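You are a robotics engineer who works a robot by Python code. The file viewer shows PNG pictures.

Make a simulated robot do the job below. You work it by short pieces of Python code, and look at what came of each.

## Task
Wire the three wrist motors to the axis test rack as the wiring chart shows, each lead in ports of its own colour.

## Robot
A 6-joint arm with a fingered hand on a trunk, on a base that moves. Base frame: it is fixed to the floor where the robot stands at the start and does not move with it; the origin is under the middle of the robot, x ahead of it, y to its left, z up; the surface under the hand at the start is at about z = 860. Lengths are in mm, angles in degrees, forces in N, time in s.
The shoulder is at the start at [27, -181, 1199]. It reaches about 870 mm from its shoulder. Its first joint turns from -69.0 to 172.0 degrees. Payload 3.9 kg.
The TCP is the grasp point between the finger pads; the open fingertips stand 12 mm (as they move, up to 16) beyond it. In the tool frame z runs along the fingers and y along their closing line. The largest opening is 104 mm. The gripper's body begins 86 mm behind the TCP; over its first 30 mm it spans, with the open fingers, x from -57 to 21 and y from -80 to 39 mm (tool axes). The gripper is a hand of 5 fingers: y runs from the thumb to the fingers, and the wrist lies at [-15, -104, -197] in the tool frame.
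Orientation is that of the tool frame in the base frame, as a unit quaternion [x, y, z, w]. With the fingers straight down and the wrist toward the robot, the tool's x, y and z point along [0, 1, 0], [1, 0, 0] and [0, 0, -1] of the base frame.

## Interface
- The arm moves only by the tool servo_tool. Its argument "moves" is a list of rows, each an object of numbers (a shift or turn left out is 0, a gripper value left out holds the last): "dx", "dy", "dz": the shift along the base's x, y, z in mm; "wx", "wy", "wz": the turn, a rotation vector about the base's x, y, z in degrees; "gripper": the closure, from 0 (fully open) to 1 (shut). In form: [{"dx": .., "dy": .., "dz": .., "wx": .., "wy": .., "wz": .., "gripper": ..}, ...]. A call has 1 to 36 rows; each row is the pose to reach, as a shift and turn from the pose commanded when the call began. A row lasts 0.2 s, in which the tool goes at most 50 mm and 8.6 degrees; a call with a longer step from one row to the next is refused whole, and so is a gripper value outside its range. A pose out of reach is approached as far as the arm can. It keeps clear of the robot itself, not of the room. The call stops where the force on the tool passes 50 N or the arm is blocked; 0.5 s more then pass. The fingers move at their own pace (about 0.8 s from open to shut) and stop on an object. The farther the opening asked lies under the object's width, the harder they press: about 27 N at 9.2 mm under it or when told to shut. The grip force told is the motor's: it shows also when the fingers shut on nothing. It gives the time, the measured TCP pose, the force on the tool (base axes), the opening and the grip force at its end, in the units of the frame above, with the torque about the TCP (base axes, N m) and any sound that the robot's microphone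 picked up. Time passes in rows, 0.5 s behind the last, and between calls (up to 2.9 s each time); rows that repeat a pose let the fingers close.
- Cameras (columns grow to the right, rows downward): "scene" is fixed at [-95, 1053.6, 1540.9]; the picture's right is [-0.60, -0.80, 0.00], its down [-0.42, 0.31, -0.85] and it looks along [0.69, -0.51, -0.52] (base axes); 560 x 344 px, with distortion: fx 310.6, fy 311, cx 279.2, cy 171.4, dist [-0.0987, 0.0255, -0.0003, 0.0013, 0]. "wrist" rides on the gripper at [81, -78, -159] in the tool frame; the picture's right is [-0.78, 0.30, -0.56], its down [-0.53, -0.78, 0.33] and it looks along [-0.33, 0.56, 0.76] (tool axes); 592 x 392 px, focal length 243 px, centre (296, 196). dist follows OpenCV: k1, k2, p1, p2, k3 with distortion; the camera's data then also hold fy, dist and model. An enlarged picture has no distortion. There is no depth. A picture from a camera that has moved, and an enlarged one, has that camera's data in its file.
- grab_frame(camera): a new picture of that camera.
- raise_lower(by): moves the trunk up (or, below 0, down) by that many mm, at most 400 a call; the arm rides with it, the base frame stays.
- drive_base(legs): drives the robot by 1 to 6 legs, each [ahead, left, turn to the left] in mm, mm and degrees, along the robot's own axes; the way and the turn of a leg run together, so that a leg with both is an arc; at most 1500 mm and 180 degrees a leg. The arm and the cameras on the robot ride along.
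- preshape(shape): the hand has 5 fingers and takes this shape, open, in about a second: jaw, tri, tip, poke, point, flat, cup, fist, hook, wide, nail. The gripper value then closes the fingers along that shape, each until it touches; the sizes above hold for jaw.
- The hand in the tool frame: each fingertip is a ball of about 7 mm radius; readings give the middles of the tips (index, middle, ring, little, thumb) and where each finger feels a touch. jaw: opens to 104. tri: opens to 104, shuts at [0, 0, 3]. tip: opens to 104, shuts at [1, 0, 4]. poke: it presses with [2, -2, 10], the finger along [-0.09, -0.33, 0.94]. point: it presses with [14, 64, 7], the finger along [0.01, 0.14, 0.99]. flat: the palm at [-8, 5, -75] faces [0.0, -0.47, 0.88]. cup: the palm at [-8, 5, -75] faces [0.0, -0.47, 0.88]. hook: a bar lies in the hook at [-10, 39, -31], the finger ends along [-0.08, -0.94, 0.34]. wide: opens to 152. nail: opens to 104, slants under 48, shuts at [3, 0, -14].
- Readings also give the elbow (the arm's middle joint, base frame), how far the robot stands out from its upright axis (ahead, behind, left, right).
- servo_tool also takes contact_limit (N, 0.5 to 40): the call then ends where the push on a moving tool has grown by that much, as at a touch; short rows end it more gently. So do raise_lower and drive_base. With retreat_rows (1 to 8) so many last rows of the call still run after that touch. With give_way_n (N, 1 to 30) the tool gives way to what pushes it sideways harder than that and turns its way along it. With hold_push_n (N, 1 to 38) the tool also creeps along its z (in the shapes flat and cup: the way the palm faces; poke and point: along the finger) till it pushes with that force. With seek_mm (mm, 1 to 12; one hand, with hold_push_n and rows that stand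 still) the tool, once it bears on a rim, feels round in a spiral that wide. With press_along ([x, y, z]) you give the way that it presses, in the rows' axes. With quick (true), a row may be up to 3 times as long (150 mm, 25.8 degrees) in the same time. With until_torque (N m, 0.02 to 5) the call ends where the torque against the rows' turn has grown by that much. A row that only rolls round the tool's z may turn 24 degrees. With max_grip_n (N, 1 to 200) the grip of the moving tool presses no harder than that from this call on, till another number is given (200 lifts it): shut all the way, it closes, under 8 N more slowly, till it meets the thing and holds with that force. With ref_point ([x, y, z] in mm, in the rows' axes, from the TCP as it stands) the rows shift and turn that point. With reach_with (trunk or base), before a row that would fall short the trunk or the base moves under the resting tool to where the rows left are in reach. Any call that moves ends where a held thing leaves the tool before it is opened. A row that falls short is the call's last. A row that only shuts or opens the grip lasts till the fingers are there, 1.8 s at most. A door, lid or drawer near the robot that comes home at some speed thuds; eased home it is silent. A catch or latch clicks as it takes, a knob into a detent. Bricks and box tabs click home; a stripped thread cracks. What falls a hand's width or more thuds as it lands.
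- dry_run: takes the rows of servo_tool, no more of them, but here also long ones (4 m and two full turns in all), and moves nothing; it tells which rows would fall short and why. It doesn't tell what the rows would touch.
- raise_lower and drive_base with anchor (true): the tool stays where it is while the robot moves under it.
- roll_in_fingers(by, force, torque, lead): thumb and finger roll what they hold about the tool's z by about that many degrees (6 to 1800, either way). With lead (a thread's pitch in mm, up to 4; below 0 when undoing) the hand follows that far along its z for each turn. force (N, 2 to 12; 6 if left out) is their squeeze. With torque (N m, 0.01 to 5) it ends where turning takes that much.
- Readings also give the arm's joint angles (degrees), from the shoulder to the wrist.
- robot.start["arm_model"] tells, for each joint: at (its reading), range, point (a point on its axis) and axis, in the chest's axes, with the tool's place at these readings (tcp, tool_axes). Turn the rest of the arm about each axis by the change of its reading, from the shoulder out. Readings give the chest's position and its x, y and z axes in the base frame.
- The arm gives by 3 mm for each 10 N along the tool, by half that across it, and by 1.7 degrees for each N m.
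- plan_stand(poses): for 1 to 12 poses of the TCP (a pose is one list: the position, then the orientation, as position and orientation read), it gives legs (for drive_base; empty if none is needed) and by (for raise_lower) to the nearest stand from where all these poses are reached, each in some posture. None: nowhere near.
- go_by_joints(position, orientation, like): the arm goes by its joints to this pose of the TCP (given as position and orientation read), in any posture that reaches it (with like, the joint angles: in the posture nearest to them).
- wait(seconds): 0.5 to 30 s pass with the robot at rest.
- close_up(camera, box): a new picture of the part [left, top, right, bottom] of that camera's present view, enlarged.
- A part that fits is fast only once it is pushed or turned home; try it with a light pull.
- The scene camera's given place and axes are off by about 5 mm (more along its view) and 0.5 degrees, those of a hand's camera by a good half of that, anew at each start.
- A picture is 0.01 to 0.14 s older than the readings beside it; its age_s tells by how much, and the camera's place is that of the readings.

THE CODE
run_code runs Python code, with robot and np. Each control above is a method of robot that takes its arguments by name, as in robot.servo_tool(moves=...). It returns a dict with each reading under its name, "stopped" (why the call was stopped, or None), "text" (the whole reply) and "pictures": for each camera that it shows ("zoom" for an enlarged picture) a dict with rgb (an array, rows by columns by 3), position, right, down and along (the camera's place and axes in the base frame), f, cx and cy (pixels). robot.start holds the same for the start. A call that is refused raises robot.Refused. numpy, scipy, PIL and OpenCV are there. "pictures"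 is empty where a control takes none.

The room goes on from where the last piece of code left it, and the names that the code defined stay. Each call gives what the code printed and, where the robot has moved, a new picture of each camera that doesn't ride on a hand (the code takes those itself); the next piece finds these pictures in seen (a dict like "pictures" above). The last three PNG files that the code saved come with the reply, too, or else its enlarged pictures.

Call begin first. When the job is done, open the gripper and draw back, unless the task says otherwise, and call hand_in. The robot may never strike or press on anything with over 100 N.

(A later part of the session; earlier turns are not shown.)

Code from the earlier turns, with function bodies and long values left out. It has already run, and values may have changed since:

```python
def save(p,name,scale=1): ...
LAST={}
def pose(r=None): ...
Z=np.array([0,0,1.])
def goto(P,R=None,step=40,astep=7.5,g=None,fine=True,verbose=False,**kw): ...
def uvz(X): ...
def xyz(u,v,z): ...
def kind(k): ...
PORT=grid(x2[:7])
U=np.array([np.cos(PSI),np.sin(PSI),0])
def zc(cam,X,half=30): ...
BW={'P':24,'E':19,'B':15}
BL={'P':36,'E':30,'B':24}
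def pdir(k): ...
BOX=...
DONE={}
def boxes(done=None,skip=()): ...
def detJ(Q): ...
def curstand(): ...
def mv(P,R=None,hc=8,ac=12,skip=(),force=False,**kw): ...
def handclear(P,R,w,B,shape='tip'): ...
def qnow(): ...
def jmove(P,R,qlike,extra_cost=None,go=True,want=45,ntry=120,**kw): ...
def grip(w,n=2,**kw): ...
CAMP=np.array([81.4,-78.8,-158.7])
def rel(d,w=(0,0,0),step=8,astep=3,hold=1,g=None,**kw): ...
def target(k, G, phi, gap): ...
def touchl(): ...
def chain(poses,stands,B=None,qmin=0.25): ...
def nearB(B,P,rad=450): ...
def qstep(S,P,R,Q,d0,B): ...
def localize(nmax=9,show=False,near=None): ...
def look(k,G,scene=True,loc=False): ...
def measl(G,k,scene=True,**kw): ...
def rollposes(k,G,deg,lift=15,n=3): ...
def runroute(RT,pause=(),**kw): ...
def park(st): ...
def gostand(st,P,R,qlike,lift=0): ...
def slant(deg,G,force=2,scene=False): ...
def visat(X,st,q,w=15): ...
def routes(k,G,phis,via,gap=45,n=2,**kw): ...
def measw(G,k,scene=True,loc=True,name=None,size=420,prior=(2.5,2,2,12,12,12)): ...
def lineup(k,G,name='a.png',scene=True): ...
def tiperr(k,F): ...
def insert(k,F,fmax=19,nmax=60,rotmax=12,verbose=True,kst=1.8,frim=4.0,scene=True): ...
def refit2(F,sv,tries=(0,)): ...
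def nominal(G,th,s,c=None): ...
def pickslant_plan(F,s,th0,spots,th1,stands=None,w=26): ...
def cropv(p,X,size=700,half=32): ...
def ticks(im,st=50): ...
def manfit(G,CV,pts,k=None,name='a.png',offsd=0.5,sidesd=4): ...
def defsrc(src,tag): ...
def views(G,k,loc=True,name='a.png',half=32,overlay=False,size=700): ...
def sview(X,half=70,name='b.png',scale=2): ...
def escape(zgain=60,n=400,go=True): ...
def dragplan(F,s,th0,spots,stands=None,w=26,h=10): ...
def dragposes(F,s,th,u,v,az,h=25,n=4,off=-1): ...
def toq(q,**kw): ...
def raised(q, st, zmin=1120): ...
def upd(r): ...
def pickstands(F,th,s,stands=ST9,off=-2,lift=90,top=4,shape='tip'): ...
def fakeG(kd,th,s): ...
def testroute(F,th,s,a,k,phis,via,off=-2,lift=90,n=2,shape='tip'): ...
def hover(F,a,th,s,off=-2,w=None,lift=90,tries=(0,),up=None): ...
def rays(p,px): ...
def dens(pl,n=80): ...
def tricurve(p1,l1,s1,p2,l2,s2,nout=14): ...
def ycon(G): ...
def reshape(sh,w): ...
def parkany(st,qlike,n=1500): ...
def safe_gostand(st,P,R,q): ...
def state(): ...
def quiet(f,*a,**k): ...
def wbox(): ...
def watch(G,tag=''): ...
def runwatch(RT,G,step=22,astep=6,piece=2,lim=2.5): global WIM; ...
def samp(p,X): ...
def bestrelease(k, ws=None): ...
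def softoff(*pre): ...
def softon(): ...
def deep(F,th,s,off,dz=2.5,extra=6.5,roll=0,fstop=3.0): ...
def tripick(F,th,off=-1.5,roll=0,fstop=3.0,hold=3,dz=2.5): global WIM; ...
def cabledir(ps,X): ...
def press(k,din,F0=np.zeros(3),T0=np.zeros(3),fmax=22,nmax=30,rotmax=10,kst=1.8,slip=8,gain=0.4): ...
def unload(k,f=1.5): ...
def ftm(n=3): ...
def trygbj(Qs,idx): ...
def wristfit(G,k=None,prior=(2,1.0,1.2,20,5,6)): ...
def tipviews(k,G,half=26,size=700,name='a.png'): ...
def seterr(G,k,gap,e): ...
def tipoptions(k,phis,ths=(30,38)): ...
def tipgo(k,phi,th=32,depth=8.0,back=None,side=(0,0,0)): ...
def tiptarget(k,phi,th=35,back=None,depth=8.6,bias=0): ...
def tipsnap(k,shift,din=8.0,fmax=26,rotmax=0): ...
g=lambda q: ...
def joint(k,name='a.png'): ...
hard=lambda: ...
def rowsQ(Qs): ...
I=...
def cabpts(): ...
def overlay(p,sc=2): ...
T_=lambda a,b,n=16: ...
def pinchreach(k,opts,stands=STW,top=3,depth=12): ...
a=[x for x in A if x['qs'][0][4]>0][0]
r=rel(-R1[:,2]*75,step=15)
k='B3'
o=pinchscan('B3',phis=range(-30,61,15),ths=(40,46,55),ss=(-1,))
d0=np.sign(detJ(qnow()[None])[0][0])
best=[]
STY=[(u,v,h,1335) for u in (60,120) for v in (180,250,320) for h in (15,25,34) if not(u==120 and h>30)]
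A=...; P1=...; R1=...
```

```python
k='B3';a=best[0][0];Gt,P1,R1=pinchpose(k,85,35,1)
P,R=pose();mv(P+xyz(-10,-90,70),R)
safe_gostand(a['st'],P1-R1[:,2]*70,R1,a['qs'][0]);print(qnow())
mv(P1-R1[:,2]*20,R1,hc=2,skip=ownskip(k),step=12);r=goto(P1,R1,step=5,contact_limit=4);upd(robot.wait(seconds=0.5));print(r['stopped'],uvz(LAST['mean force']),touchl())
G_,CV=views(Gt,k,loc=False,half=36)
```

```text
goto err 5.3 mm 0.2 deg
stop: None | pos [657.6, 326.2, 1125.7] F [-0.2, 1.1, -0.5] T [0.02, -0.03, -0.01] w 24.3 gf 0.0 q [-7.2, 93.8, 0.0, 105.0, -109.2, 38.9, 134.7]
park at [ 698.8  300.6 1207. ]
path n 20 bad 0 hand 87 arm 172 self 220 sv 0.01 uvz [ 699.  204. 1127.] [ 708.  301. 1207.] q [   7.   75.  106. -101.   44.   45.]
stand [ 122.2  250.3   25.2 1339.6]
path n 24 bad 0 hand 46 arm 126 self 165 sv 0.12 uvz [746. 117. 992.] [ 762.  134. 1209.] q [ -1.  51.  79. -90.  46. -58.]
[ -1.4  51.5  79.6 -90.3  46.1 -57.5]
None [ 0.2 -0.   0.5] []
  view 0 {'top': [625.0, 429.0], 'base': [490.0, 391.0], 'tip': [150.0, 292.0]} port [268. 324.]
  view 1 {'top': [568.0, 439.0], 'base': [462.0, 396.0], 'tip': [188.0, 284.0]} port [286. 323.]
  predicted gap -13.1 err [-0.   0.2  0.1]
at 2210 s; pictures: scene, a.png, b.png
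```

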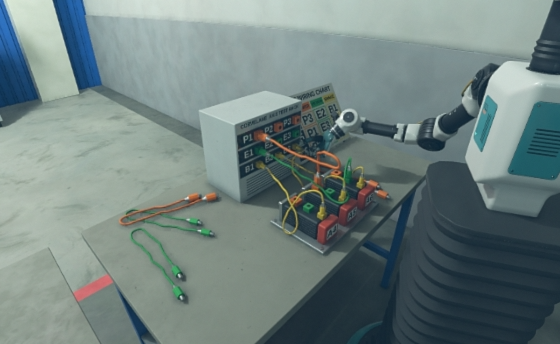

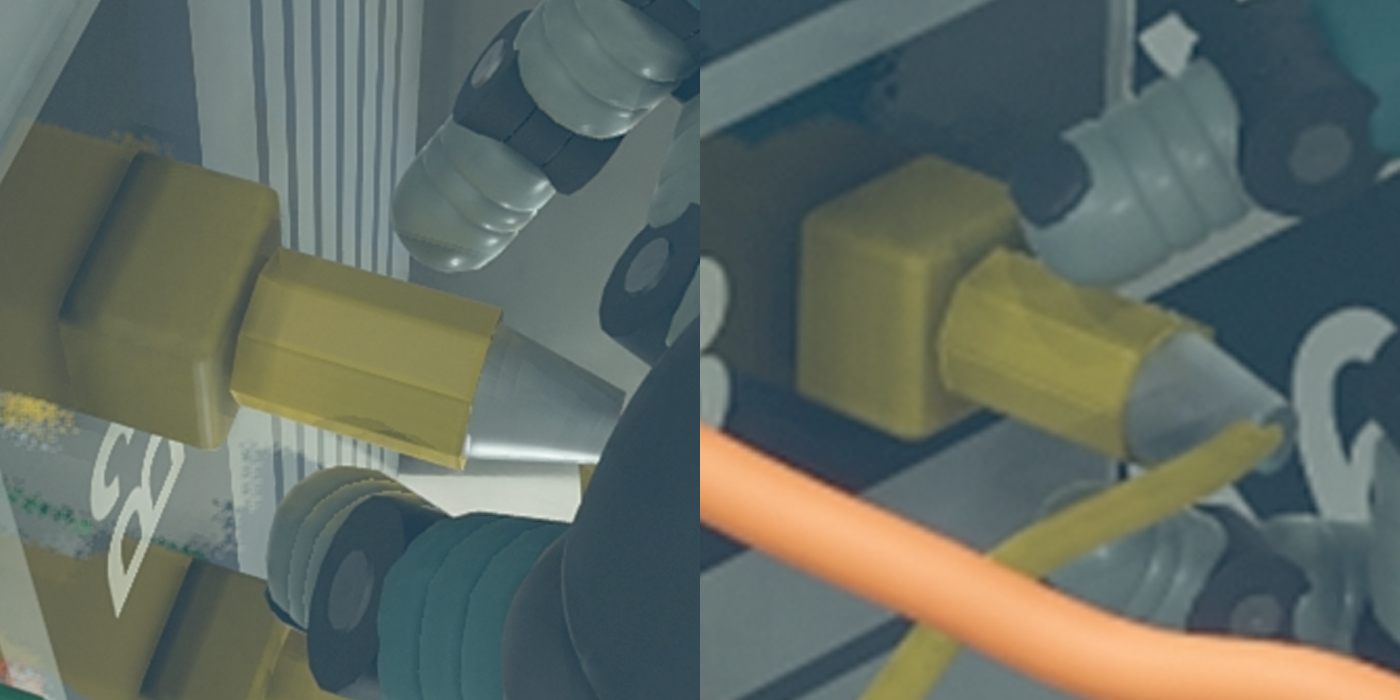

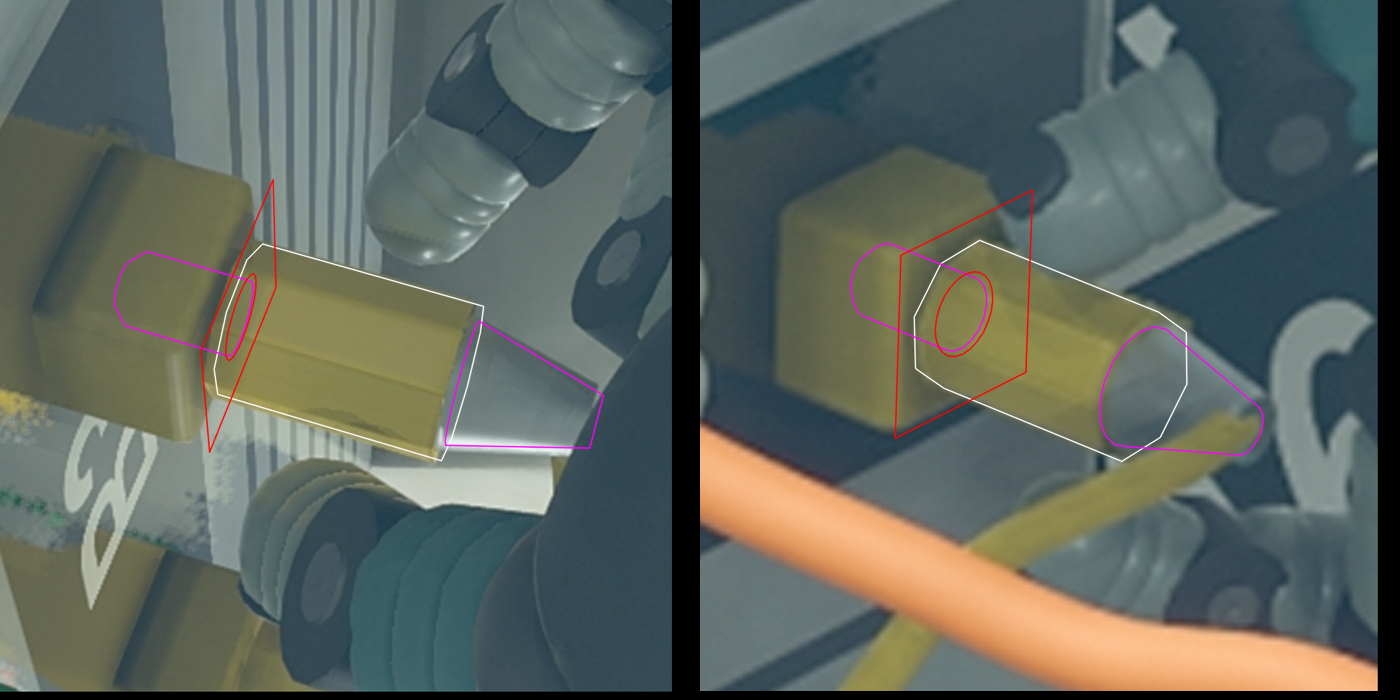

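```python
k='B3';rel(U*0.8,hold=1);homepress(k)
r=rel(-R1[:,2]*25,step=6,contact_limit=4);print(r['stopped']);r=rel(-R1[:,2]*40+Z*20,step=15);print(r['stopped'],uvz(r['force']))
P,R=pose();done=False
for th in (10,5,15):
  for phi in (70,60,80):
    _,P2,R2=pinchpose(k,phi,th,1);P2=P2-R2[:,2]*70+Z*30;P2=P2+U*(805-uvz(P2+R2@CAMP)[0])
    try: mv(P2,R2,hc=12);done=True;break
    except RuntimeError as e: print(th,phi,e)
  if done: break
upd(robot.wait(seconds=0.5));P,R=pose();print(uvz(P+R@CAMP))
_=gaps(['P1','E1','B1','B2','B3'])
```

```text
gf 26.9 w 10.6 I [ 1.3 12.1  4.4] M [ -7.5  -2.2 -58.6] T [ -0.2 -11.7   2.1] [-1.2  2.9  0.7] ['touch: [[2.2, 8.8, 2.0], -, -, -, [0.6, -6.7, 1.3]]']
   1.0 (-0.0) Fax  1.4 Fy -0.6 Fa  3.0 | Fe y -1.8 a  3.4 | y -0.6 gf 27 w 10.6 x [ 1.3 -0.2] 
   2.0 ( 0.3) Fax  2.3 Fy -0.1 Fa  2.5 | Fe y -0.3 a  2.2 | y -1.2 gf 27 w 10.6 x [ 1.3 -0.2] 
   3.0 (-0.6) Fax  5.0 Fy -0.4 Fa  2.4 | Fe y -2.0 a  2.9 | y -1.2 gf 27 w 10.7 x [ 1.3 -0.2] 
   3.5 (-0.4) Fax  5.4 Fy  0.9 Fa  3.0 | Fe y -1.5 a  3.1 | y -1.8 gf 27 w 10.7 x [ 1.3 -0.2] 
   4.5 (-1.1) Fax  7.8 Fy  0.9 Fa  3.5 | Fe y  0.0 a  3.8 | y -2.3 gf 27 w 10.5 x [ 1.3 -0.2] 
   5.5 (-0.5) Fax  8.4 Fy  0.7 Fa  2.2 | Fe y -0.4 a  3.7 | y -2.3 gf 27 w 10.5 x [ 1.3 -0.2] 
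   6.5 (-0.3) Fax  9.5 Fy  0.3 Fa  2.3 | Fe y -0.9 a  2.3 | y -2.3 gf 27 w 10.6 x [ 1.3 -0.2] 
   6.9 (-0.4) Fax 10.2 Fy  0.8 Fa  3.2 | Fe y -0.4 a  3.3 | y -2.5 gf 27 w 10.5 x [ 1.3 -0.2] 
   7.3 (-1.3) Fax 12.1 Fy -0.4 Fa  3.1 | Fe y -1.1 a  4.2 | y -2.5 gf 27 w 10.5 x [ 1.3 -0.2] 
  unloaded [-0.7  3.1 -0.9] gf 26.8 w 10.3 I [ 1.3 12.1  4.4] M [ -7.5  -2.2 -58.6] T [  1.5 -12.3   2. ]
  open [ 0.   0.1 -0.2] []
None
None [-0.2 -0.5  0.2]
[ 806.3  -21.8 1174.4]
at 2243 s; pictures: scene, a.png
```

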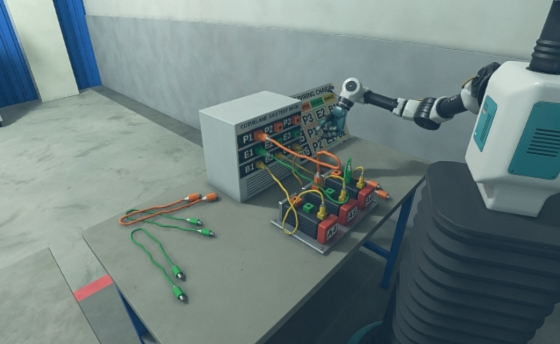

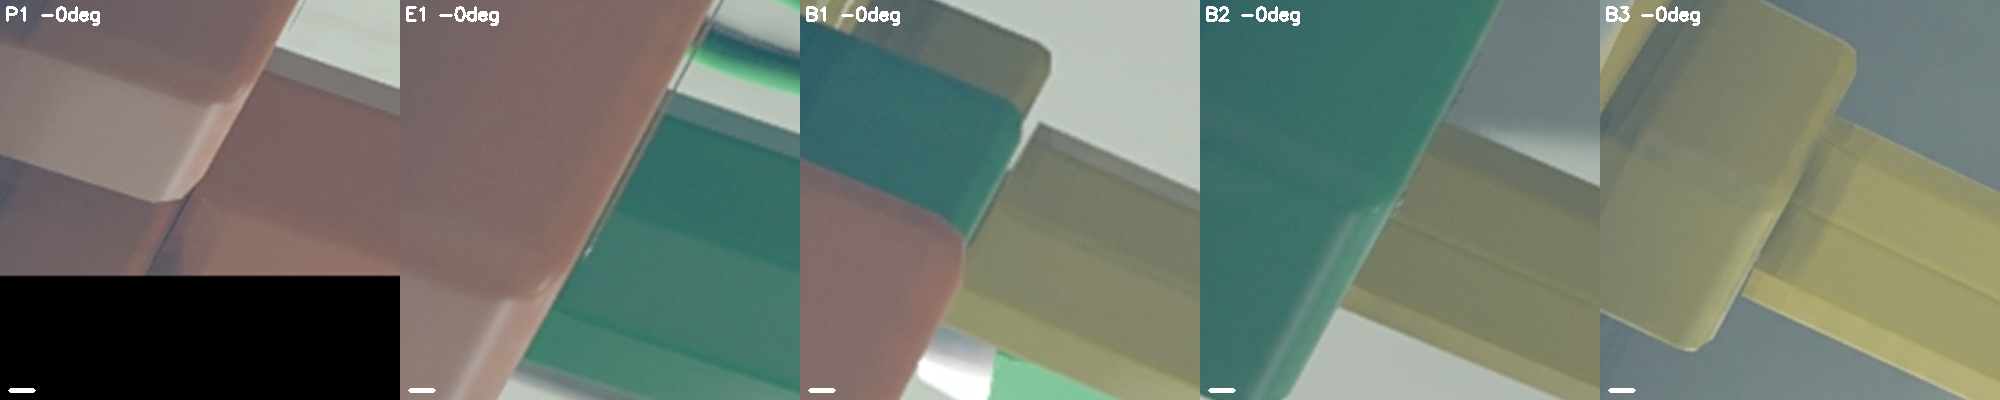

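```python
def ordscan(k,filled,th,phis,stub=70):
    done=list(DONE)+list(filled);nm,lo,hi=boxes(done=done,skip=(k,)+tuple(n for n in BOX if n[0]=='C'));nm=list(nm);lo=list(lo);hi=list(hi)
    for f in done:
        a=uvz(PORT[f]-pdir(f)*(BL[kind(f)]+12));b=uvz(PORT[f]-pdir(f)*(BL[kind(f)]+12+(stub if f[0]!='A' else 0)))
        if f[0]!='A' and f[0]!='B': nm.append('stub'+f);lo.append(np.minimum(a,b)-4);hi.append(np.maximum(a,b)+4)
    B=(nm,np.array(lo),np.array(hi));G_=fakeG(kind(k),th,1);o=[]
    for phi in phis:
        h=handclear(*target(k,G_,phi,-13),BW[kind(k)]+4,B,'tri');o.append('%d:%.0f'%(phi,h[0]))
    print(k,'th',th,'with',filled,' '.join(o))
ph=range(-45,106,15)
for k,fl in (('E2',()),('E2',('E3',)),('E2',('E3','P3')),('E3',()),('E3',('E2',)),('E3',('E2','P2')),('P2',('E2','E3')),('P2',('E2','E3','P3')),('P3',('E3',)),('P3',('E2','E3','P2'))): ordscan(k,fl,17 if k[0]=='E' else 21,ph)
ph=range(-135,136,15)
for k,fl in (('A5E',()),('A5E',('A4P','A4E')),('A5E',('A6P',)),('A4P',()),('A4P',('A4E','A5E')),('A4E',('A5E',)),('A4E',('A5E','A4P')),('A6P',('A5E',))): ordscan(k,fl,17 if k[2]=='E' else 21,ph)
```

```text
E2 th 17 with () -45:-27 -30:-29 -15:11 0:13 15:12 30:12 45:13 60:13 75:-9 90:-9 105:-9
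E2 th 17 with ('E3',) -45:-27 -30:-29 -15:11 0:13 15:12 30:12 45:13 60:-0 75:-17 90:-19 105:-21
E2 th 17 with ('E3', 'P3') -45:-27 -30:-29 -15:11 0:13 15:12 30:12 45:-3 60:-16 75:-23 90:-19 105:-21
E3 th 17 with () -45:-33 -30:-29 -15:11 0:13 15:12 30:12 45:13 60:13 75:4 90:-9 105:-9
E3 th 17 with ('E2',) -45:-33 -30:-29 -15:11 0:13 15:12 30:12 45:13 60:13 75:4 90:-9 105:-9
E3 th 17 with ('E2', 'P2') -45:-33 -30:-29 -15:11 0:13 15:12 30:12 45:13 60:13 75:4 90:-9 105:-9
P2 th 21 with ('E2', 'E3') -45:-12 -30:17 -15:17 0:17 15:17 30:17 45:17 60:17 75:14 90:10 105:-2
P2 th 21 with ('E2', 'E3', 'P3') -45:-12 -30:17 -15:17 0:17 15:17 30:17 45:12 60:-3 75:-19 90:-16 105:-23
P3 th 21 with ('E3',) -45:-12 -30:17 -15:17 0:17 15:17 30:17 45:17 60:17 75:14 90:10 105:3
P3 th 21 with ('E2', 'E3', 'P2') -45:-12 -30:17 -15:17 0:17 15:17 30:17 45:17 60:17 75:14 90:10 105:3
A5E th 17 with () -135:-21 -120:-9 -105:-3 -90:-8 -75:-9 -60:-6 -45:-12 -30:-8 -15:2 0:9 15:3 30:-6 45:-13 60:-8 75:-16 90:-15 105:-3 120:-10 135:-17
A5E th 17 with ('A4P', 'A4E') -135:-21 -120:-13 -105:-16 -90:-15 -75:-9 -60:-6 -45:-12 -30:-8 -15:2 0:9 15:3 30:-6 45:-13 60:-8 75:-16 90:-15 105:-3 120:-10 135:-17
A5E th 17 with ('A6P',) -135:-21 -120:-9 -105:-3 -90:-8 -75:-9 -60:-6 -45:-12 -30:-8 -15:2 0:9 15:3 30:-6 45:-13 60:-8 75:-16 90:-20 105:-19 120:-10 135:-17
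A4P th 21 with () -135:14 -120:14 -105:14 -90:14 -75:14 -60:14 -45:9 -30:-8 -15:-8 0:-4 15:-8 30:-5 45:-14 60:-16 75:-19 90:-14 105:-4 120:-2 135:-36
A4P th 21 with ('A4E', 'A5E') -135:14 -120:14 -105:12 -90:4 -75:-1 -60:-9 -45:-15 -30:-10 -15:-8 0:-4 15:-8 30:-6 45:-15 60:-16 75:-19 90:-14 105:-4 120:-2 135:-36
A4E th 17 with ('A5E',) -135:5 -120:4 -105:4 -90:6 -75:3 -60:-6 -45:-12 -30:-8 -15:2 0:9 15:3 30:-6 45:-25 60:-31 75:-31 90:-24 105:-19 120:-0 135:-27
A4E th 17 with ('A5E', 'A4P') -135:-21 -120:-9 -105:-3 -90:4 -75:3 -60:-6 -45:-12 -30:-8 -15:2 0:9 15:3 30:-6 45:-25 60:-31 75:-31 90:-24 105:-19 120:-10 135:-27
A6P th 21 with ('A5E',) -135:-8 -120:-19 -105:-14 -90:-14 -75:-10 -60:-9 -45:-15 -30:-10 -15:-8 0:-4 15:-5 30:-6 45:-15 60:-9 75:-2 90:4 105:9 120:15 135:-8
at 2243 s; pictures: none, as the robot has not moved
```

```python
STV=[(u,v,h,z) for u in (-40,40,120) for v in (350,500,650,800) for h in (-20,0,20,42) for z in (1110,1220,1335) if not(u==120 and abs(h)>30)]
def insreach(k,th,phis,stands=STV,top=4):
    G_=fakeG(kind(k),th,1);out={}
    for phi in phis:
        A=chain([target(k,G_,phi,45),target(k,G_,phi,-16)],stands,B=boxes(skip=tuple(n for n in BOX if n[0]=='C')))
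        print(k,phi,len(A),[(a['st'],round(a['qual'],2),a['qs'][1].round().astype(int).tolist(),visat(PORT[k]-pdir(k)*15,np.array(a['st'],float),a['qs'][1])) for a in A[:top]]);out[phi]=A
    return out
o=insreach('A4P',22,(-75,-90,-105,-120),top=3)
```

```text
A4P -75 26 [((-40, 800, 20, 1220), np.float64(1.53), [13, 33, 96, -29, -67, -12], False), ((40, 800, 20, 1335), np.float64(1.33), [-6, 28, 94, -43, -59, 6], False), ((-40, 650, 42, 1335), np.float64(1.19), [-7, 33, 91, -40, -77, 16], False)]
A4P -90 33 [((-40, 800, 20, 1220), np.float64(0.99), [24, 25, 84, -42, -75, -9], True), ((-40, 800, 20, 1220), np.float64(0.99), [24, 25, 84, -42, -75, -9], True), ((40, 800, 20, 1220), np.float64(0.94), [9, 29, 104, -39, -85, -8], True)]
A4P -105 24 [((-40, 800, 0, 1110), np.float64(0.89), [57, 4, 86, 123, 86, 144], False), ((-40, 800, 0, 1220), np.float64(0.81), [51, -2, 44, -72, -69, 4], True), ((-40, 800, 20, 1220), np.float64(0.73), [34, 21, 69, -52, -82, -1], True)]
A4P -120 16 [((-40, 800, 20, 1220), np.float64(0.9), [46, 19, 48, -59, -89, 10], True), ((40, 800, 0, 1220), np.float64(0.78), [45, -3, 54, -74, -85, 5], True), ((-40, 800, 0, 1110), np.float64(0.76), [70, -3, 41, -73, -87, 0], True)]
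at 2243 s; pictures: none, as the robot has not moved
```

```python
Cs=[xyz(u,v,958) for u in (380,420,460,620,680,720) for v in (-120,-80,-40)]
Xs=[PORT[k] for k in ('A4B','A5B','A6B','A6E')]
o=camplan(Cs,Xs,n=5000,top=200,near=False)
for x in o[:6]: print(x[3].round(),uvz(x[1]).round(),uvz(x[1]+x[2]@CAMP).round())
print(qnow())
```

```text
cam cands 1884 41 [(47, [620.0, -120.0, 958.0], 63), (52, [620.0, -120.0, 958.0], 67), (54, [620.0, -80.0, 958.0], 60)]
[ -4.  51.  59. -35.  98. -22.] [ 632.   55. 1043.] [ 620. -120.  958.]
[ -21.   50.   63.  -30.  104. -102.] [ 525.   29. 1040.] [ 620. -120.  958.]
[-12.  50.  69. -28.  96. -43.] [ 595.   79. 1068.] [620. -80. 958.]
[ -56.   49.   96.  -24.   74. -132.] [ 374.   87. 1010.] [460. -80. 958.]
[-23.  53.  69. -24.  95. -82.] [ 561.   39. 1054.] [ 620. -120.  958.]
[ -57.   34.  112.  -17.   50. -125.] [ 420.  139. 1036.] [420. -40. 958.]
[  21.3   51.7   68.2 -101.9   83.7  -73.4]
at 2243 s; pictures: none, as the robot has not moved
```

```python
jmove(*o[0][1:4]);upd(robot.wait(seconds=0.5))
_=gaps(['A4B','A5B','A6B','A6E','A5P']);save(zc('wrist',PORT['A6E']+Z*20,90),'b.png',2)
```

```text
path n 18 bad 0 hand 23 arm 92 self 165 sv 0.20 uvz [ 632.   55. 1043.] [ 751.  111. 1082.] q [ -4.  51.  59. -35.  98. -22.]
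at 2248 s; pictures: scene, a.png, b.png
```

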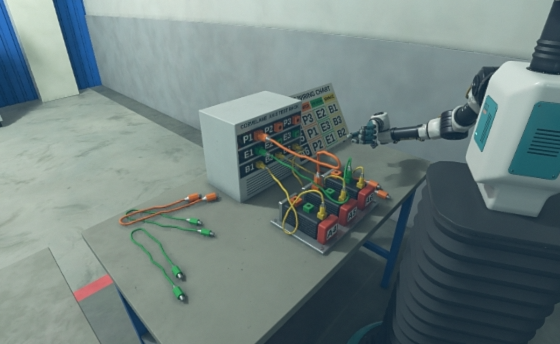

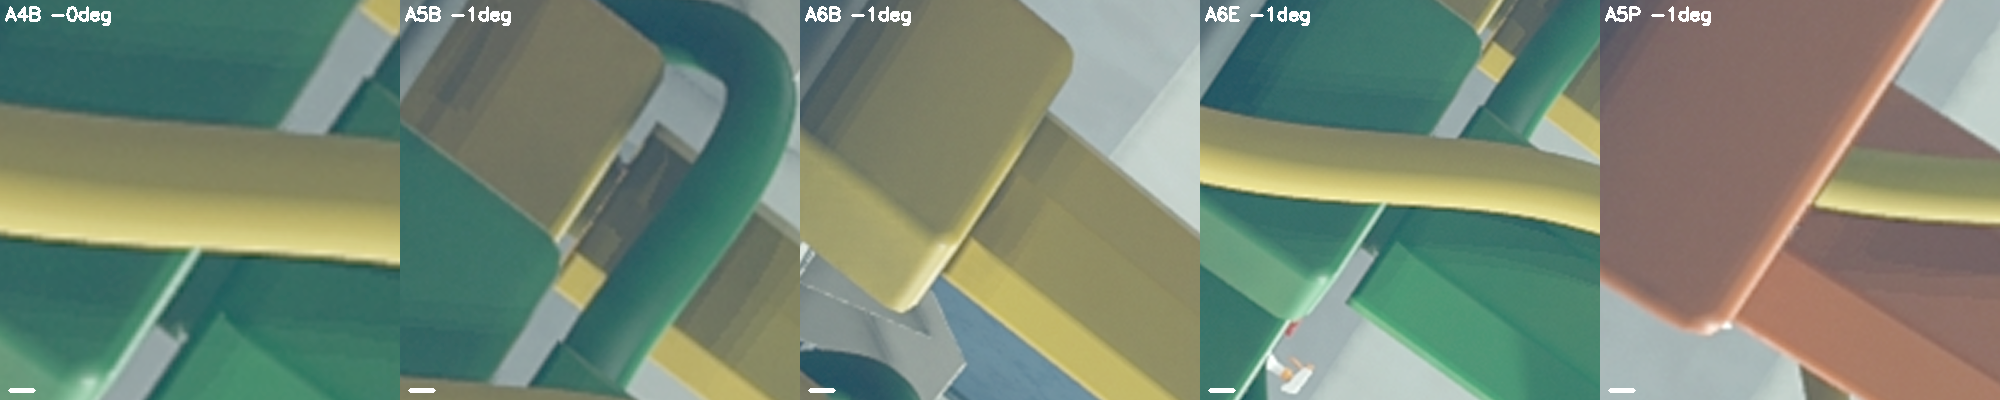

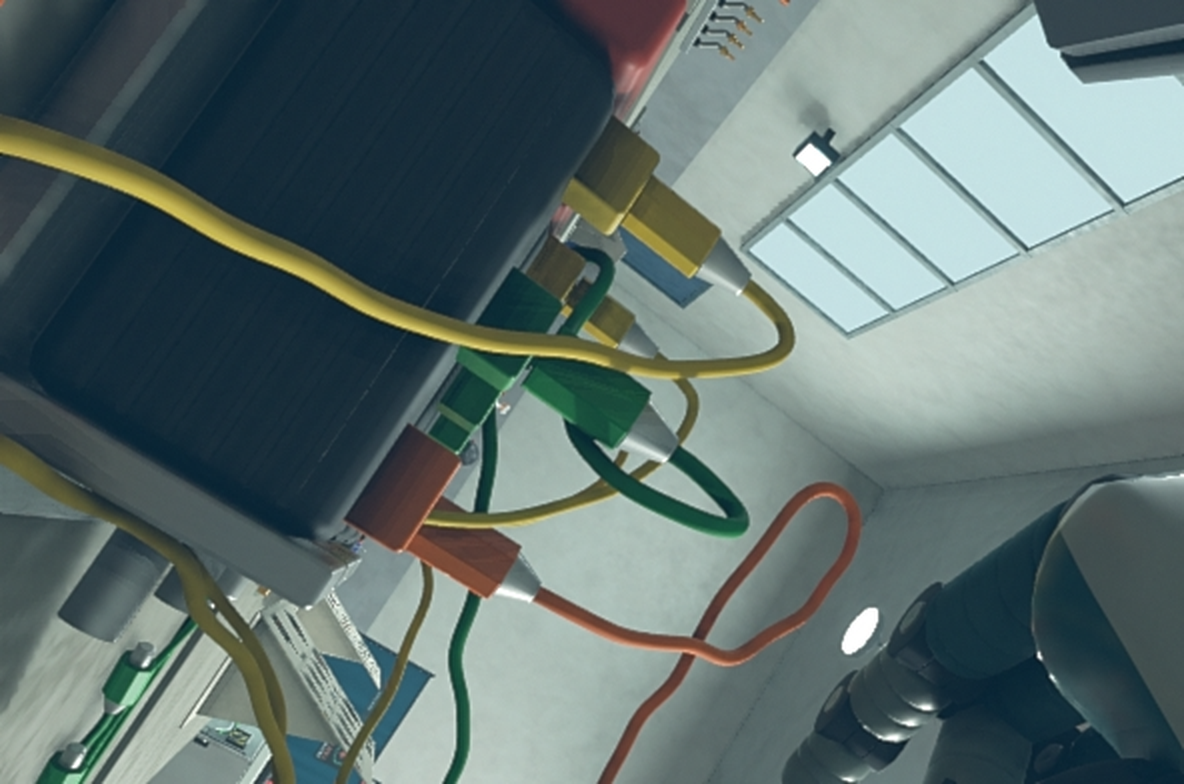

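```python
PS={k:pinchscan(k,phis=range(-120,151,15),ths=(25,35,46,58),top=7) for k in ('A6E','A5B','A4B')}
```

```text
A6E (-1, 58, -120, (16.9, 'plugA6B', 2), (1.6, 'CE1_27', 10))
A6E (-1, 58, -105, (10.1, 'plugA6B', 2), (1.9, 'CA5P_3', 42))
A6E (-1, 58, 30, (13.9, 'plugA6B', 9), (-4.3, 'CE1_28', 2))
A6E (-1, 35, 120, (18.1, 'm6', 31), (-8.2, 'CA6B_8', 9))
A6E (-1, 58, -90, (6.4, 'plugA6B', 2), (-0.7, 'CA5P_2', 44))
A6E (-1, 46, 120, (18.8, 'plugA6B', 9), (-9.4, 'CA6B_8', 9))
A6E (1, 25, 105, (14.3, 'plugA6B', 2), (-8.9, 'CE1_29', 32))
A5B (-1, 58, 60, (22.2, 'A5E', 0), (-1.6, 'CE1_20', 1))
A5B (-1, 58, 45, (24.4, 'A5E', 0), (-2.6, 'CE1_20', 1))
A5B (-1, 46, 60, (15.1, 'plugA6B', 28), (-2.7, 'CE1_20', 1))
A5B (-1, 46, 45, (24.5, 'A5E', 0), (-3.3, 'CE1_20', 1))
A5B (-1, 58, 75, (20.9, 'plugA6B', 29), (-3.9, 'CE1_19', 8))
A5B (-1, 35, 45, (18.2, 'm6', 31), (-4.1, 'CE1_20', 1))
A5B (1, 35, 75, (17.3, 'plugA6B', 15), (-4.4, 'CE1_19', 1))
A4B (1, 25, -105, (16.3, 'A4E', 2), (12.8, 'CA4B_24', 25))
A4B (1, 25, -90, (17.3, 'A4E', 2), (17.3, 'A4E', 2))
A4B (1, 25, -75, (19.7, 'A4E', 1), (19.7, 'A4E', 1))
A4B (1, 25, -60, (21.9, 'A4E', 0), (21.9, 'A4E', 0))
A4B (1, 25, -45, (24.3, 'A4E', 0), (24.3, 'A4E', 0))
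A4B (1, 25, -30, (25.0, 'm4', 0), (25.0, 'm4', 0))
A4B (1, 25, -15, (25.0, 'm4', 0), (25.0, 'm4', 0))
at 2248 s; pictures: none, as the robot has not moved
```

```python
STY=[(u,v,h,z) for u in (0,60,120) for v in (180,250,350,450) for h in (0,15,25,40) for z in (1220,1335) if not(u==120 and h>30)]
d0=np.sign(detJ(qnow()[None])[0][0]);RES={}
for k,opts in (('A6E',((-1,58,30),(-1,52,20))),('A5B',((-1,55,45),(-1,50,30)))):
  for (s,th,phi) in opts:
    Gt,P1,R1=pinchpose(k,phi,th,s,11,back=BL[kind(k)]/2-5);A=chain([(P1-R1[:,2]*90,R1),(P1,R1),(P1-Z*6,R1)],STY)
    print(k,(s,th,phi),[handclear(P1-R1[:,2]*t,R1,BW[kind(k)]+8,boxes(skip=ownskip(k)),'tip') for t in (0,20,45,80)])
    print('   ',[(a['st'],round(a['qual'],2),int(a['det']==d0),a['qs'][0].round().astype(int).tolist()) for a in A[:5]]);RES[k,s,th,phi]=A
print(qnow())
```

```text
A6E (-1, 58, 30) [(-5.0, 'CE1_27', 2), (-5.4, 'CE1_28', 2), (0.3, 'CE1_29', 0), (18.3, 'CE1_29', 0)]
    [((0, 450, 15, 1335), np.float64(0.45), 0, [-8, 43, 130, 3, -89, 106]), ((0, 350, 25, 1220), np.float64(0.32), 1, [10, 95, 134, -129, 94, -43])]
A6E (-1, 52, 20) [(-3.9, 'CA6B_10', 27), (0.0, 'CA6B_8', 1), (6.3, 'CA6B_10', 8), (27.1, 'CA6B_10', 8)]
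    []
A5B (-1, 55, 45) [(-1.7, 'CE1_20', 0), (11.4, 'CA5B_9', 1), (17.4, 'CA5B_9', 0), (42.8, 'CA5B_9', 0)]
    []
A5B (-1, 50, 30) [(-4.1, 'CE1_20', 0), (10.7, 'CE1_19', 0), (24.0, 'CA5B_9', 0), (49.5, 'CA5B_9', 0)]
    []
[ -4.5  51.   59.5 -34.5  97.4 -22. ]
at 2248 s; pictures: none, as the robot has not moved
```

```python
STZ=[(u,v,h,z) for u in (-220,-130,-40,50) for v in (200,320,440,560) for h in (0,20,40) for z in (1220,1335)]
RES={}
for k,opts in (('A6E',((-1,58,30),(-1,52,20),(-1,46,120),(1,35,0))),('A5B',((-1,55,45),(-1,50,30),(1,35,45),(1,30,0)))):
  for (s,th,phi) in opts:
    Gt,P1,R1=pinchpose(k,phi,th,s,11,back=BL[kind(k)]/2-5);A=chain([(P1-R1[:,2]*90,R1),(P1,R1),(P1-Z*6,R1)],STZ)
    print(k,(s,th,phi),[handclear(P1-R1[:,2]*t,R1,BW[kind(k)]+8,boxes(skip=ownskip(k)),'tip')[:2] for t in (0,20,45,80)])
    print('   ',[(a['st'],round(float(a['qual']),2),int(a['det']==d0),a['qs'][0].round().astype(int).tolist()) for a in A[:5]]);RES[k,s,th,phi]=A
```

```text
A6E (-1, 58, 30) [(-5.0, 'CE1_27'), (-5.4, 'CE1_28'), (0.3, 'CE1_29'), (18.3, 'CE1_29')]
    [((-220, 560, 20, 1220), 1.34, 0, [38, 50, 83, 19, -81, 79]), ((-220, 320, 40, 1335), 1.16, 0, [7, 50, 99, 7, -86, 115]), ((-220, 560, 20, 1335), 1.07, 0, [27, 43, 74, 13, -66, 82]), ((-130, 560, 0, 1220), 1.04, 0, [47, 20, 89, 2, -89, 64]), ((-220, 440, 20, 1220), 0.95, 0, [43, 31, 89, 0, -91, 79])]
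A6E (-1, 52, 20) [(-3.9, 'CA6B_10'), (0.0, 'CA6B_8'), (6.3, 'CA6B_10'), (27.1, 'CA6B_10')]
    [((-220, 560, 20, 1220), 1.33, 0, [31, 50, 89, 12, -82, 96]), ((-220, 560, 20, 1335), 1.14, 0, [22, 42, 79, 4, -66, 99]), ((-220, 320, 40, 1335), 1.0, 0, [8, 43, 100, -5, -90, 123]), ((-220, 440, 20, 1220), 0.94, 0, [39, 28, 93, -9, -91, 91]), ((-220, 320, 20, 1220), 0.92, 0, [45, 8, 88, -29, -92, 88])]
A6E (-1, 46, 120) [(-12.4, 'CA6B_8'), (-7.2, 'CA6B_8'), (-0.8, 'CE1_29'), (18.9, 'CE1_28')]
    [((50, 320, 20, 1335), 1.31, 0, [4, 65, 96, 109, -61, 2]), ((-40, 320, 20, 1335), 1.28, 0, [33, 45, 69, 88, -83, -5]), ((-130, 200, 40, 1335), 1.2, 0, [26, 58, 64, 96, -69, -2]), ((-40, 320, 20, 1220), 1.09, 0, [40, 53, 81, 94, -88, 10]), ((50, 440, 20, 1335), 1.07, 1, [8, 63, 53, -61, 81, 143])]
A6E (1, 35, 0) [(-12.6, 'CA6B_7'), (-9.9, 'CA6B_8'), (-1.9, 'CA6B_9'), (15.5, 'CA6B_10')]
    [((-40, 440, 0, 1220), 1.36, 1, [18, 51, 104, -93, 59, 80]), ((-220, 320, 20, 1220), 1.36, 1, [30, 46, 85, -107, 57, 84]), ((-130, 320, 20, 1335), 1.36, 1, [2, 49, 96, -104, 38, 82]), ((-130, 440, 0, 1220), 1.36, 1, [35, 34, 85, -105, 71, 71]), ((-130, 560, 0, 1220), 1.35, 0, [34, 46, 94, 84, -72, -101])]
A5B (-1, 55, 45) [(-1.7, 'CE1_20'), (11.4, 'CA5B_9'), (17.4, 'CA5B_9'), (42.8, 'CA5B_9')]
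    [((-220, 560, 20, 1335), 1.52, 0, [13, 44, 96, 19, -65, 83]), ((-220, 560, 20, 1220), 1.2, 0, [21, 56, 106, 31, -78, 87]), ((-220, 560, 0, 1220), 1.06, 0, [50, 10, 85, 4, -83, 54]), ((-220, 320, 40, 1335), 0.8, 0, [7, 37, 109, -1, -84, 103]), ((-220, 560, 20, 1220), 0.71, 1, [24, 71, 90, -131, 67, -103])]
A5B (-1, 50, 30) [(-4.1, 'CE1_20'), (10.7, 'CE1_19'), (24.0, 'CA5B_9'), (49.5, 'CA5B_9')]
    [((-220, 560, 20, 1220), 1.14, 0, [20, 48, 111, 13, -87, 101]), ((-220, 560, 0, 1220), 0.89, 0, [45, 4, 91, -12, -82, 69]), ((-130, 560, 20, 1335), 0.86, 0, [-14, 54, 120, 4, -72, 124]), ((-220, 560, 20, 1335), 0.81, 0, [11, 37, 100, 2, -71, 100]), ((-220, 200, 20, 1220), 0.56, 1, [44, -9, 100, 141, 94, -103])]
A5B (1, 35, 45) [(-3.1, 'CE1_20'), (6.0, 'CE1_19'), (23.2, 'CE1_20'), (45.6, 'CA6B_10')]
    [((-220, 320, 40, 1335), 0.56, 0, [-2, 74, 82, 135, -58, -144]), ((-130, 440, 20, 1335), 0.56, 0, [12, 58, 87, 116, -78, -139]), ((-220, 440, 20, 1220), 0.56, 0, [45, 49, 70, 103, -98, -129]), ((50, 560, 0, 1335), 0.56, 0, [4, 62, 98, 125, -85, -146]), ((-130, 560, 20, 1220), 0.56, 0, [13, 82, 74, 141, -87, -147])]
A5B (1, 30, 0) [(-5.1, 'CE1_19'), (4.9, 'CE1_19'), (23.4, 'CE1_19'), (57.0, 'CE1_19')]
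    [((-130, 560, 0, 1220), 1.84, 1, [20, 45, 98, -95, 57, 70]), ((-40, 560, 0, 1335), 1.59, 1, [-10, 48, 103, -82, 38, 51]), ((-220, 440, 20, 1220), 1.57, 1, [13, 58, 99, -102, 40, 90]), ((-220, 440, 20, 1335), 1.47, 1, [6, 43, 87, -99, 35, 67]), ((-220, 440, 20, 1335), 1.26, 0, [4, 35, 109, 50, -44, -83])]
at 2248 s; pictures: none, as the robot has not moved
```

```python
defsrc('''
def highpose(P,R,q,st=None,dzs=(240,200,160,120)):
    cC=chest(LAST) if st is None else chestm(*st)
    for dz in dzs:
        for du in (0,-40,40,-80):
            Q=cartQ(np.array(q,float),cC,P+xyz(du,0,dz),R)
            if Q is not None and bmargin(Q).min()>6 and detJ(Q)[1].min()>0.09 and selfclear(Q).min()>20: return P+xyz(du,0,dz),Q[-1]
    return P,np.array(q,float)
def travel(st,P,R,q):
    Ph,qh=highpose(P,R,q,st);s0=curstand()
    P0,R0_=pose();Pu,qu=highpose(P0,R0_,qnow(),dzs=(200,150,100,60))
    if P0[2]<1180 and Pu[2]>P0[2]: mv(Pu,R0_,hc=10)
    if np.hypot(st[0]-s0[0],st[1]-s0[1])>12 or abs(st[2]-s0[2])>2:
        try: park(st)
        except RuntimeError: r_=parkany(st,q);print('park at',uvz(r_[0]));jmove(*r_,want=90)
    if st[3]>curstand()[3]+8: trunk(st[3])
    drive(*st[:3]);dz=max(0,curstand()[3]-st[3])*(curstand()[3]-st[3]>8)
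    jmove(Ph+Z*dz,R,qh,want=110)
    if dz: trunk(st[3])
    mv(P,R);print('at',np.round(curstand()),qnow())
''','tr')
k='A6E';st=(-220,560,20,1335);Gt,P1,R1=pinchpose(k,30,58,-1,11,back=BL['E']/2-5)
a=[x for x in RES[k,-1,58,30] if x['st']==st][0];grip(BW['E']+9,2)
travel(st,P1-R1[:,2]*90,R1,a['qs'][0])
```

```text
stand [-220.8  557.2   20.4 1339.6]
path n 38 bad 0 hand 131 arm 218 self 172 sv 0.00 uvz [ 311.  108. 1195.] [ 569.  324. 1335.] q [ 61.  42.  72.   8. -92.  65.]
path n 23 bad 0 hand 186 arm 220 self 172 sv 0.00 uvz [ 513.  110. 1301.] [ 569.  192. 1334.] q [ 60.  43.  72.   8. -92.  65.]
  stepped None [ 32.  54.  74.  -2. -14.  32.] [ 32.  54.  73.  -2. -14.  31.]
path n 17 bad 0 hand 204 arm 222 self 172 sv 0.10 uvz [ 513.  110. 1301.] [ 568.  162. 1335.] q [ 60.  43.  73.   9. -92.  65.]
at [-221.  557.   20. 1340.] [ 27.1  43.5  73.7  12.3 -65.   82.6]
at 2266 s; pictures: scene
```

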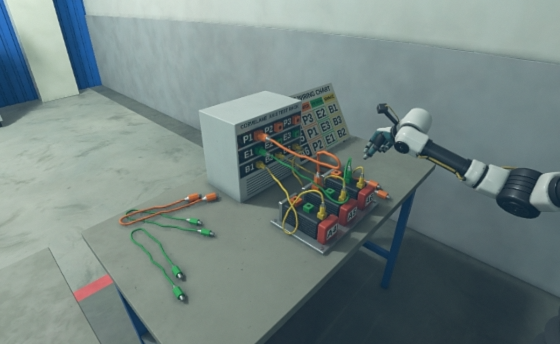

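```python
r=goto(P1-R1[:,2]*32,R1,step=10,contact_limit=4);upd(robot.wait(seconds=0.5));print(r['stopped'],uvz(LAST['mean force']),touchl())
G_,CV=views(Gt,k,loc=True,half=55)
```

```text
None [-0.  -0.5 -0.1] []
  loc ['A5E', 'A6P', 'E2', 'E3'] tcp shift [-1.5  0.4 -1.1] sd [0.3 0.5 0.3] rms 0.04
  view 0 {'top': [365.0, 261.0], 'base': [358.0, 303.0], 'tip': [341.0, 405.0]} port [246. 403.]
  view 1 {'top': [375.0, 174.0], 'base': [364.0, 253.0], 'tip': [331.0, 483.0]} port [205. 559.]
  predicted gap 17.3 err [-16.   -7.9   0. ]
at 2270 s; pictures: scene, a.png, b.png
```

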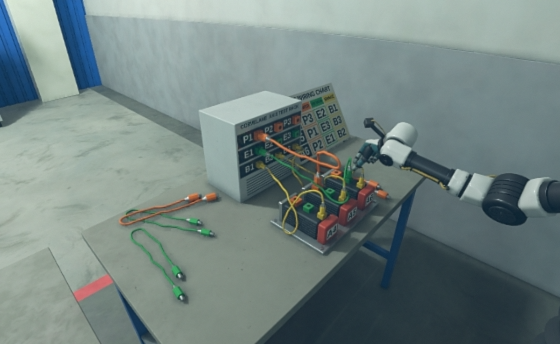

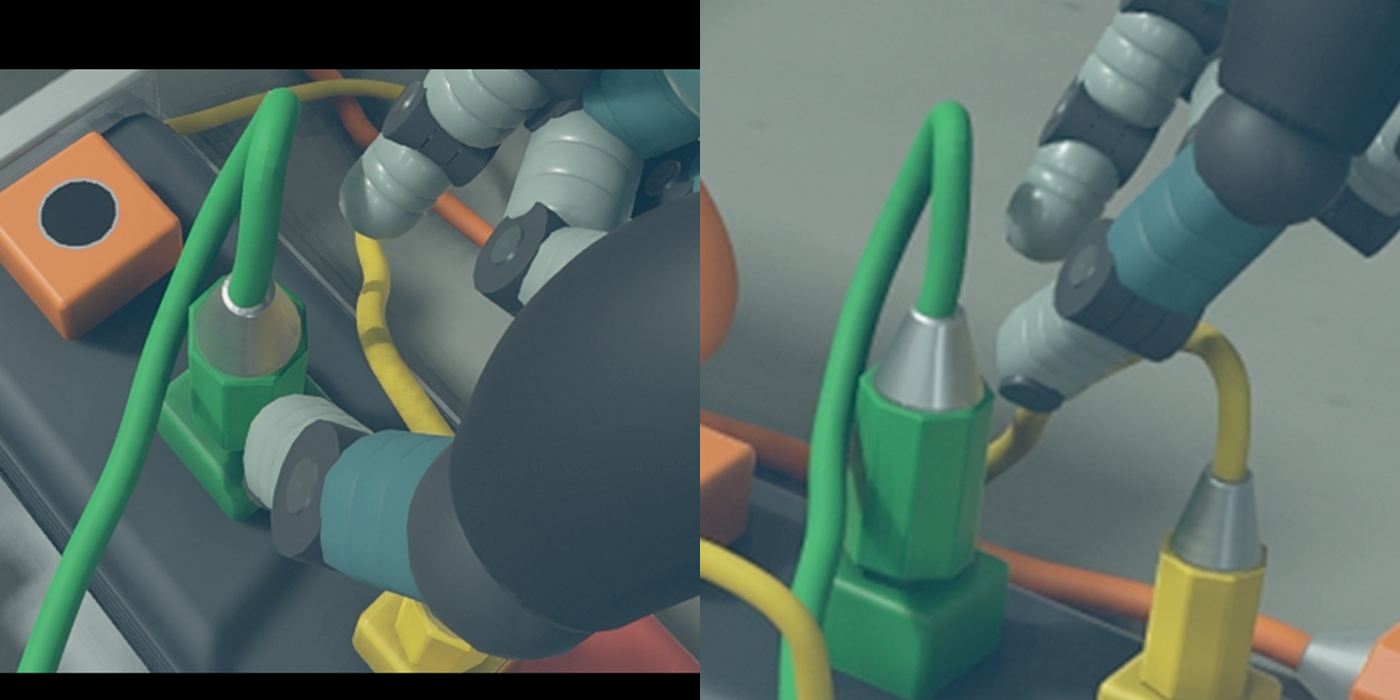

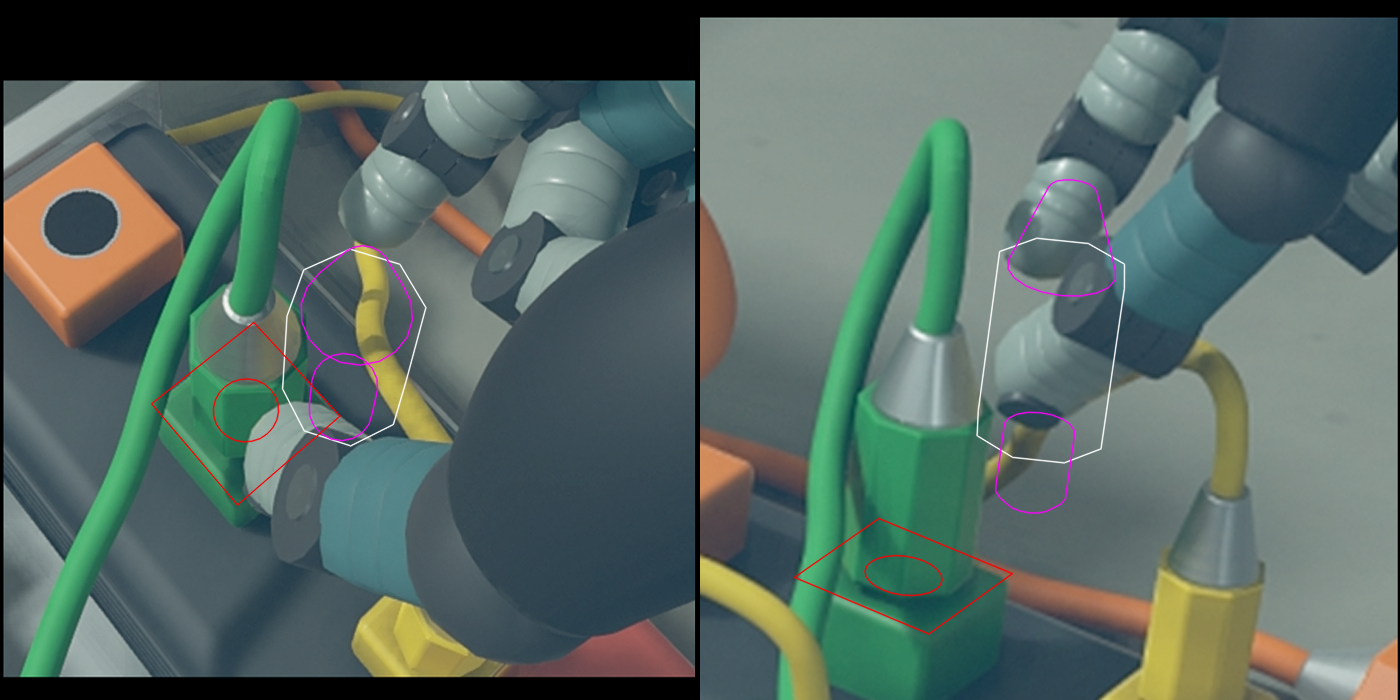

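```python
r=goto(P1,R1,step=5,contact_limit=4);upd(robot.wait(seconds=0.5));print(r['stopped'],uvz(LAST['mean force']),touchl())
G_,CV=views(Gt,k,loc=True,half=36)
```

```text
None [ 0.2 -0.2  0.2] []
  loc ['A5E', 'A6P', 'E2', 'E3'] tcp shift [-1.5  0.6 -0.7] sd [0.3 0.4 0.2] rms 0.02
  view 0 {'top': [372.0, 214.0], 'base': [362.0, 279.0], 'tip': [336.0, 434.0]} port [317. 367.]
  view 1 {'top': [387.0, 85.0], 'base': [371.0, 203.0], 'tip': [322.0, 551.0]} port [302. 434.]
  predicted gap -12.8 err [-3.9 -0.2  0. ]
at 2272 s; pictures: scene, a.png, b.png
```

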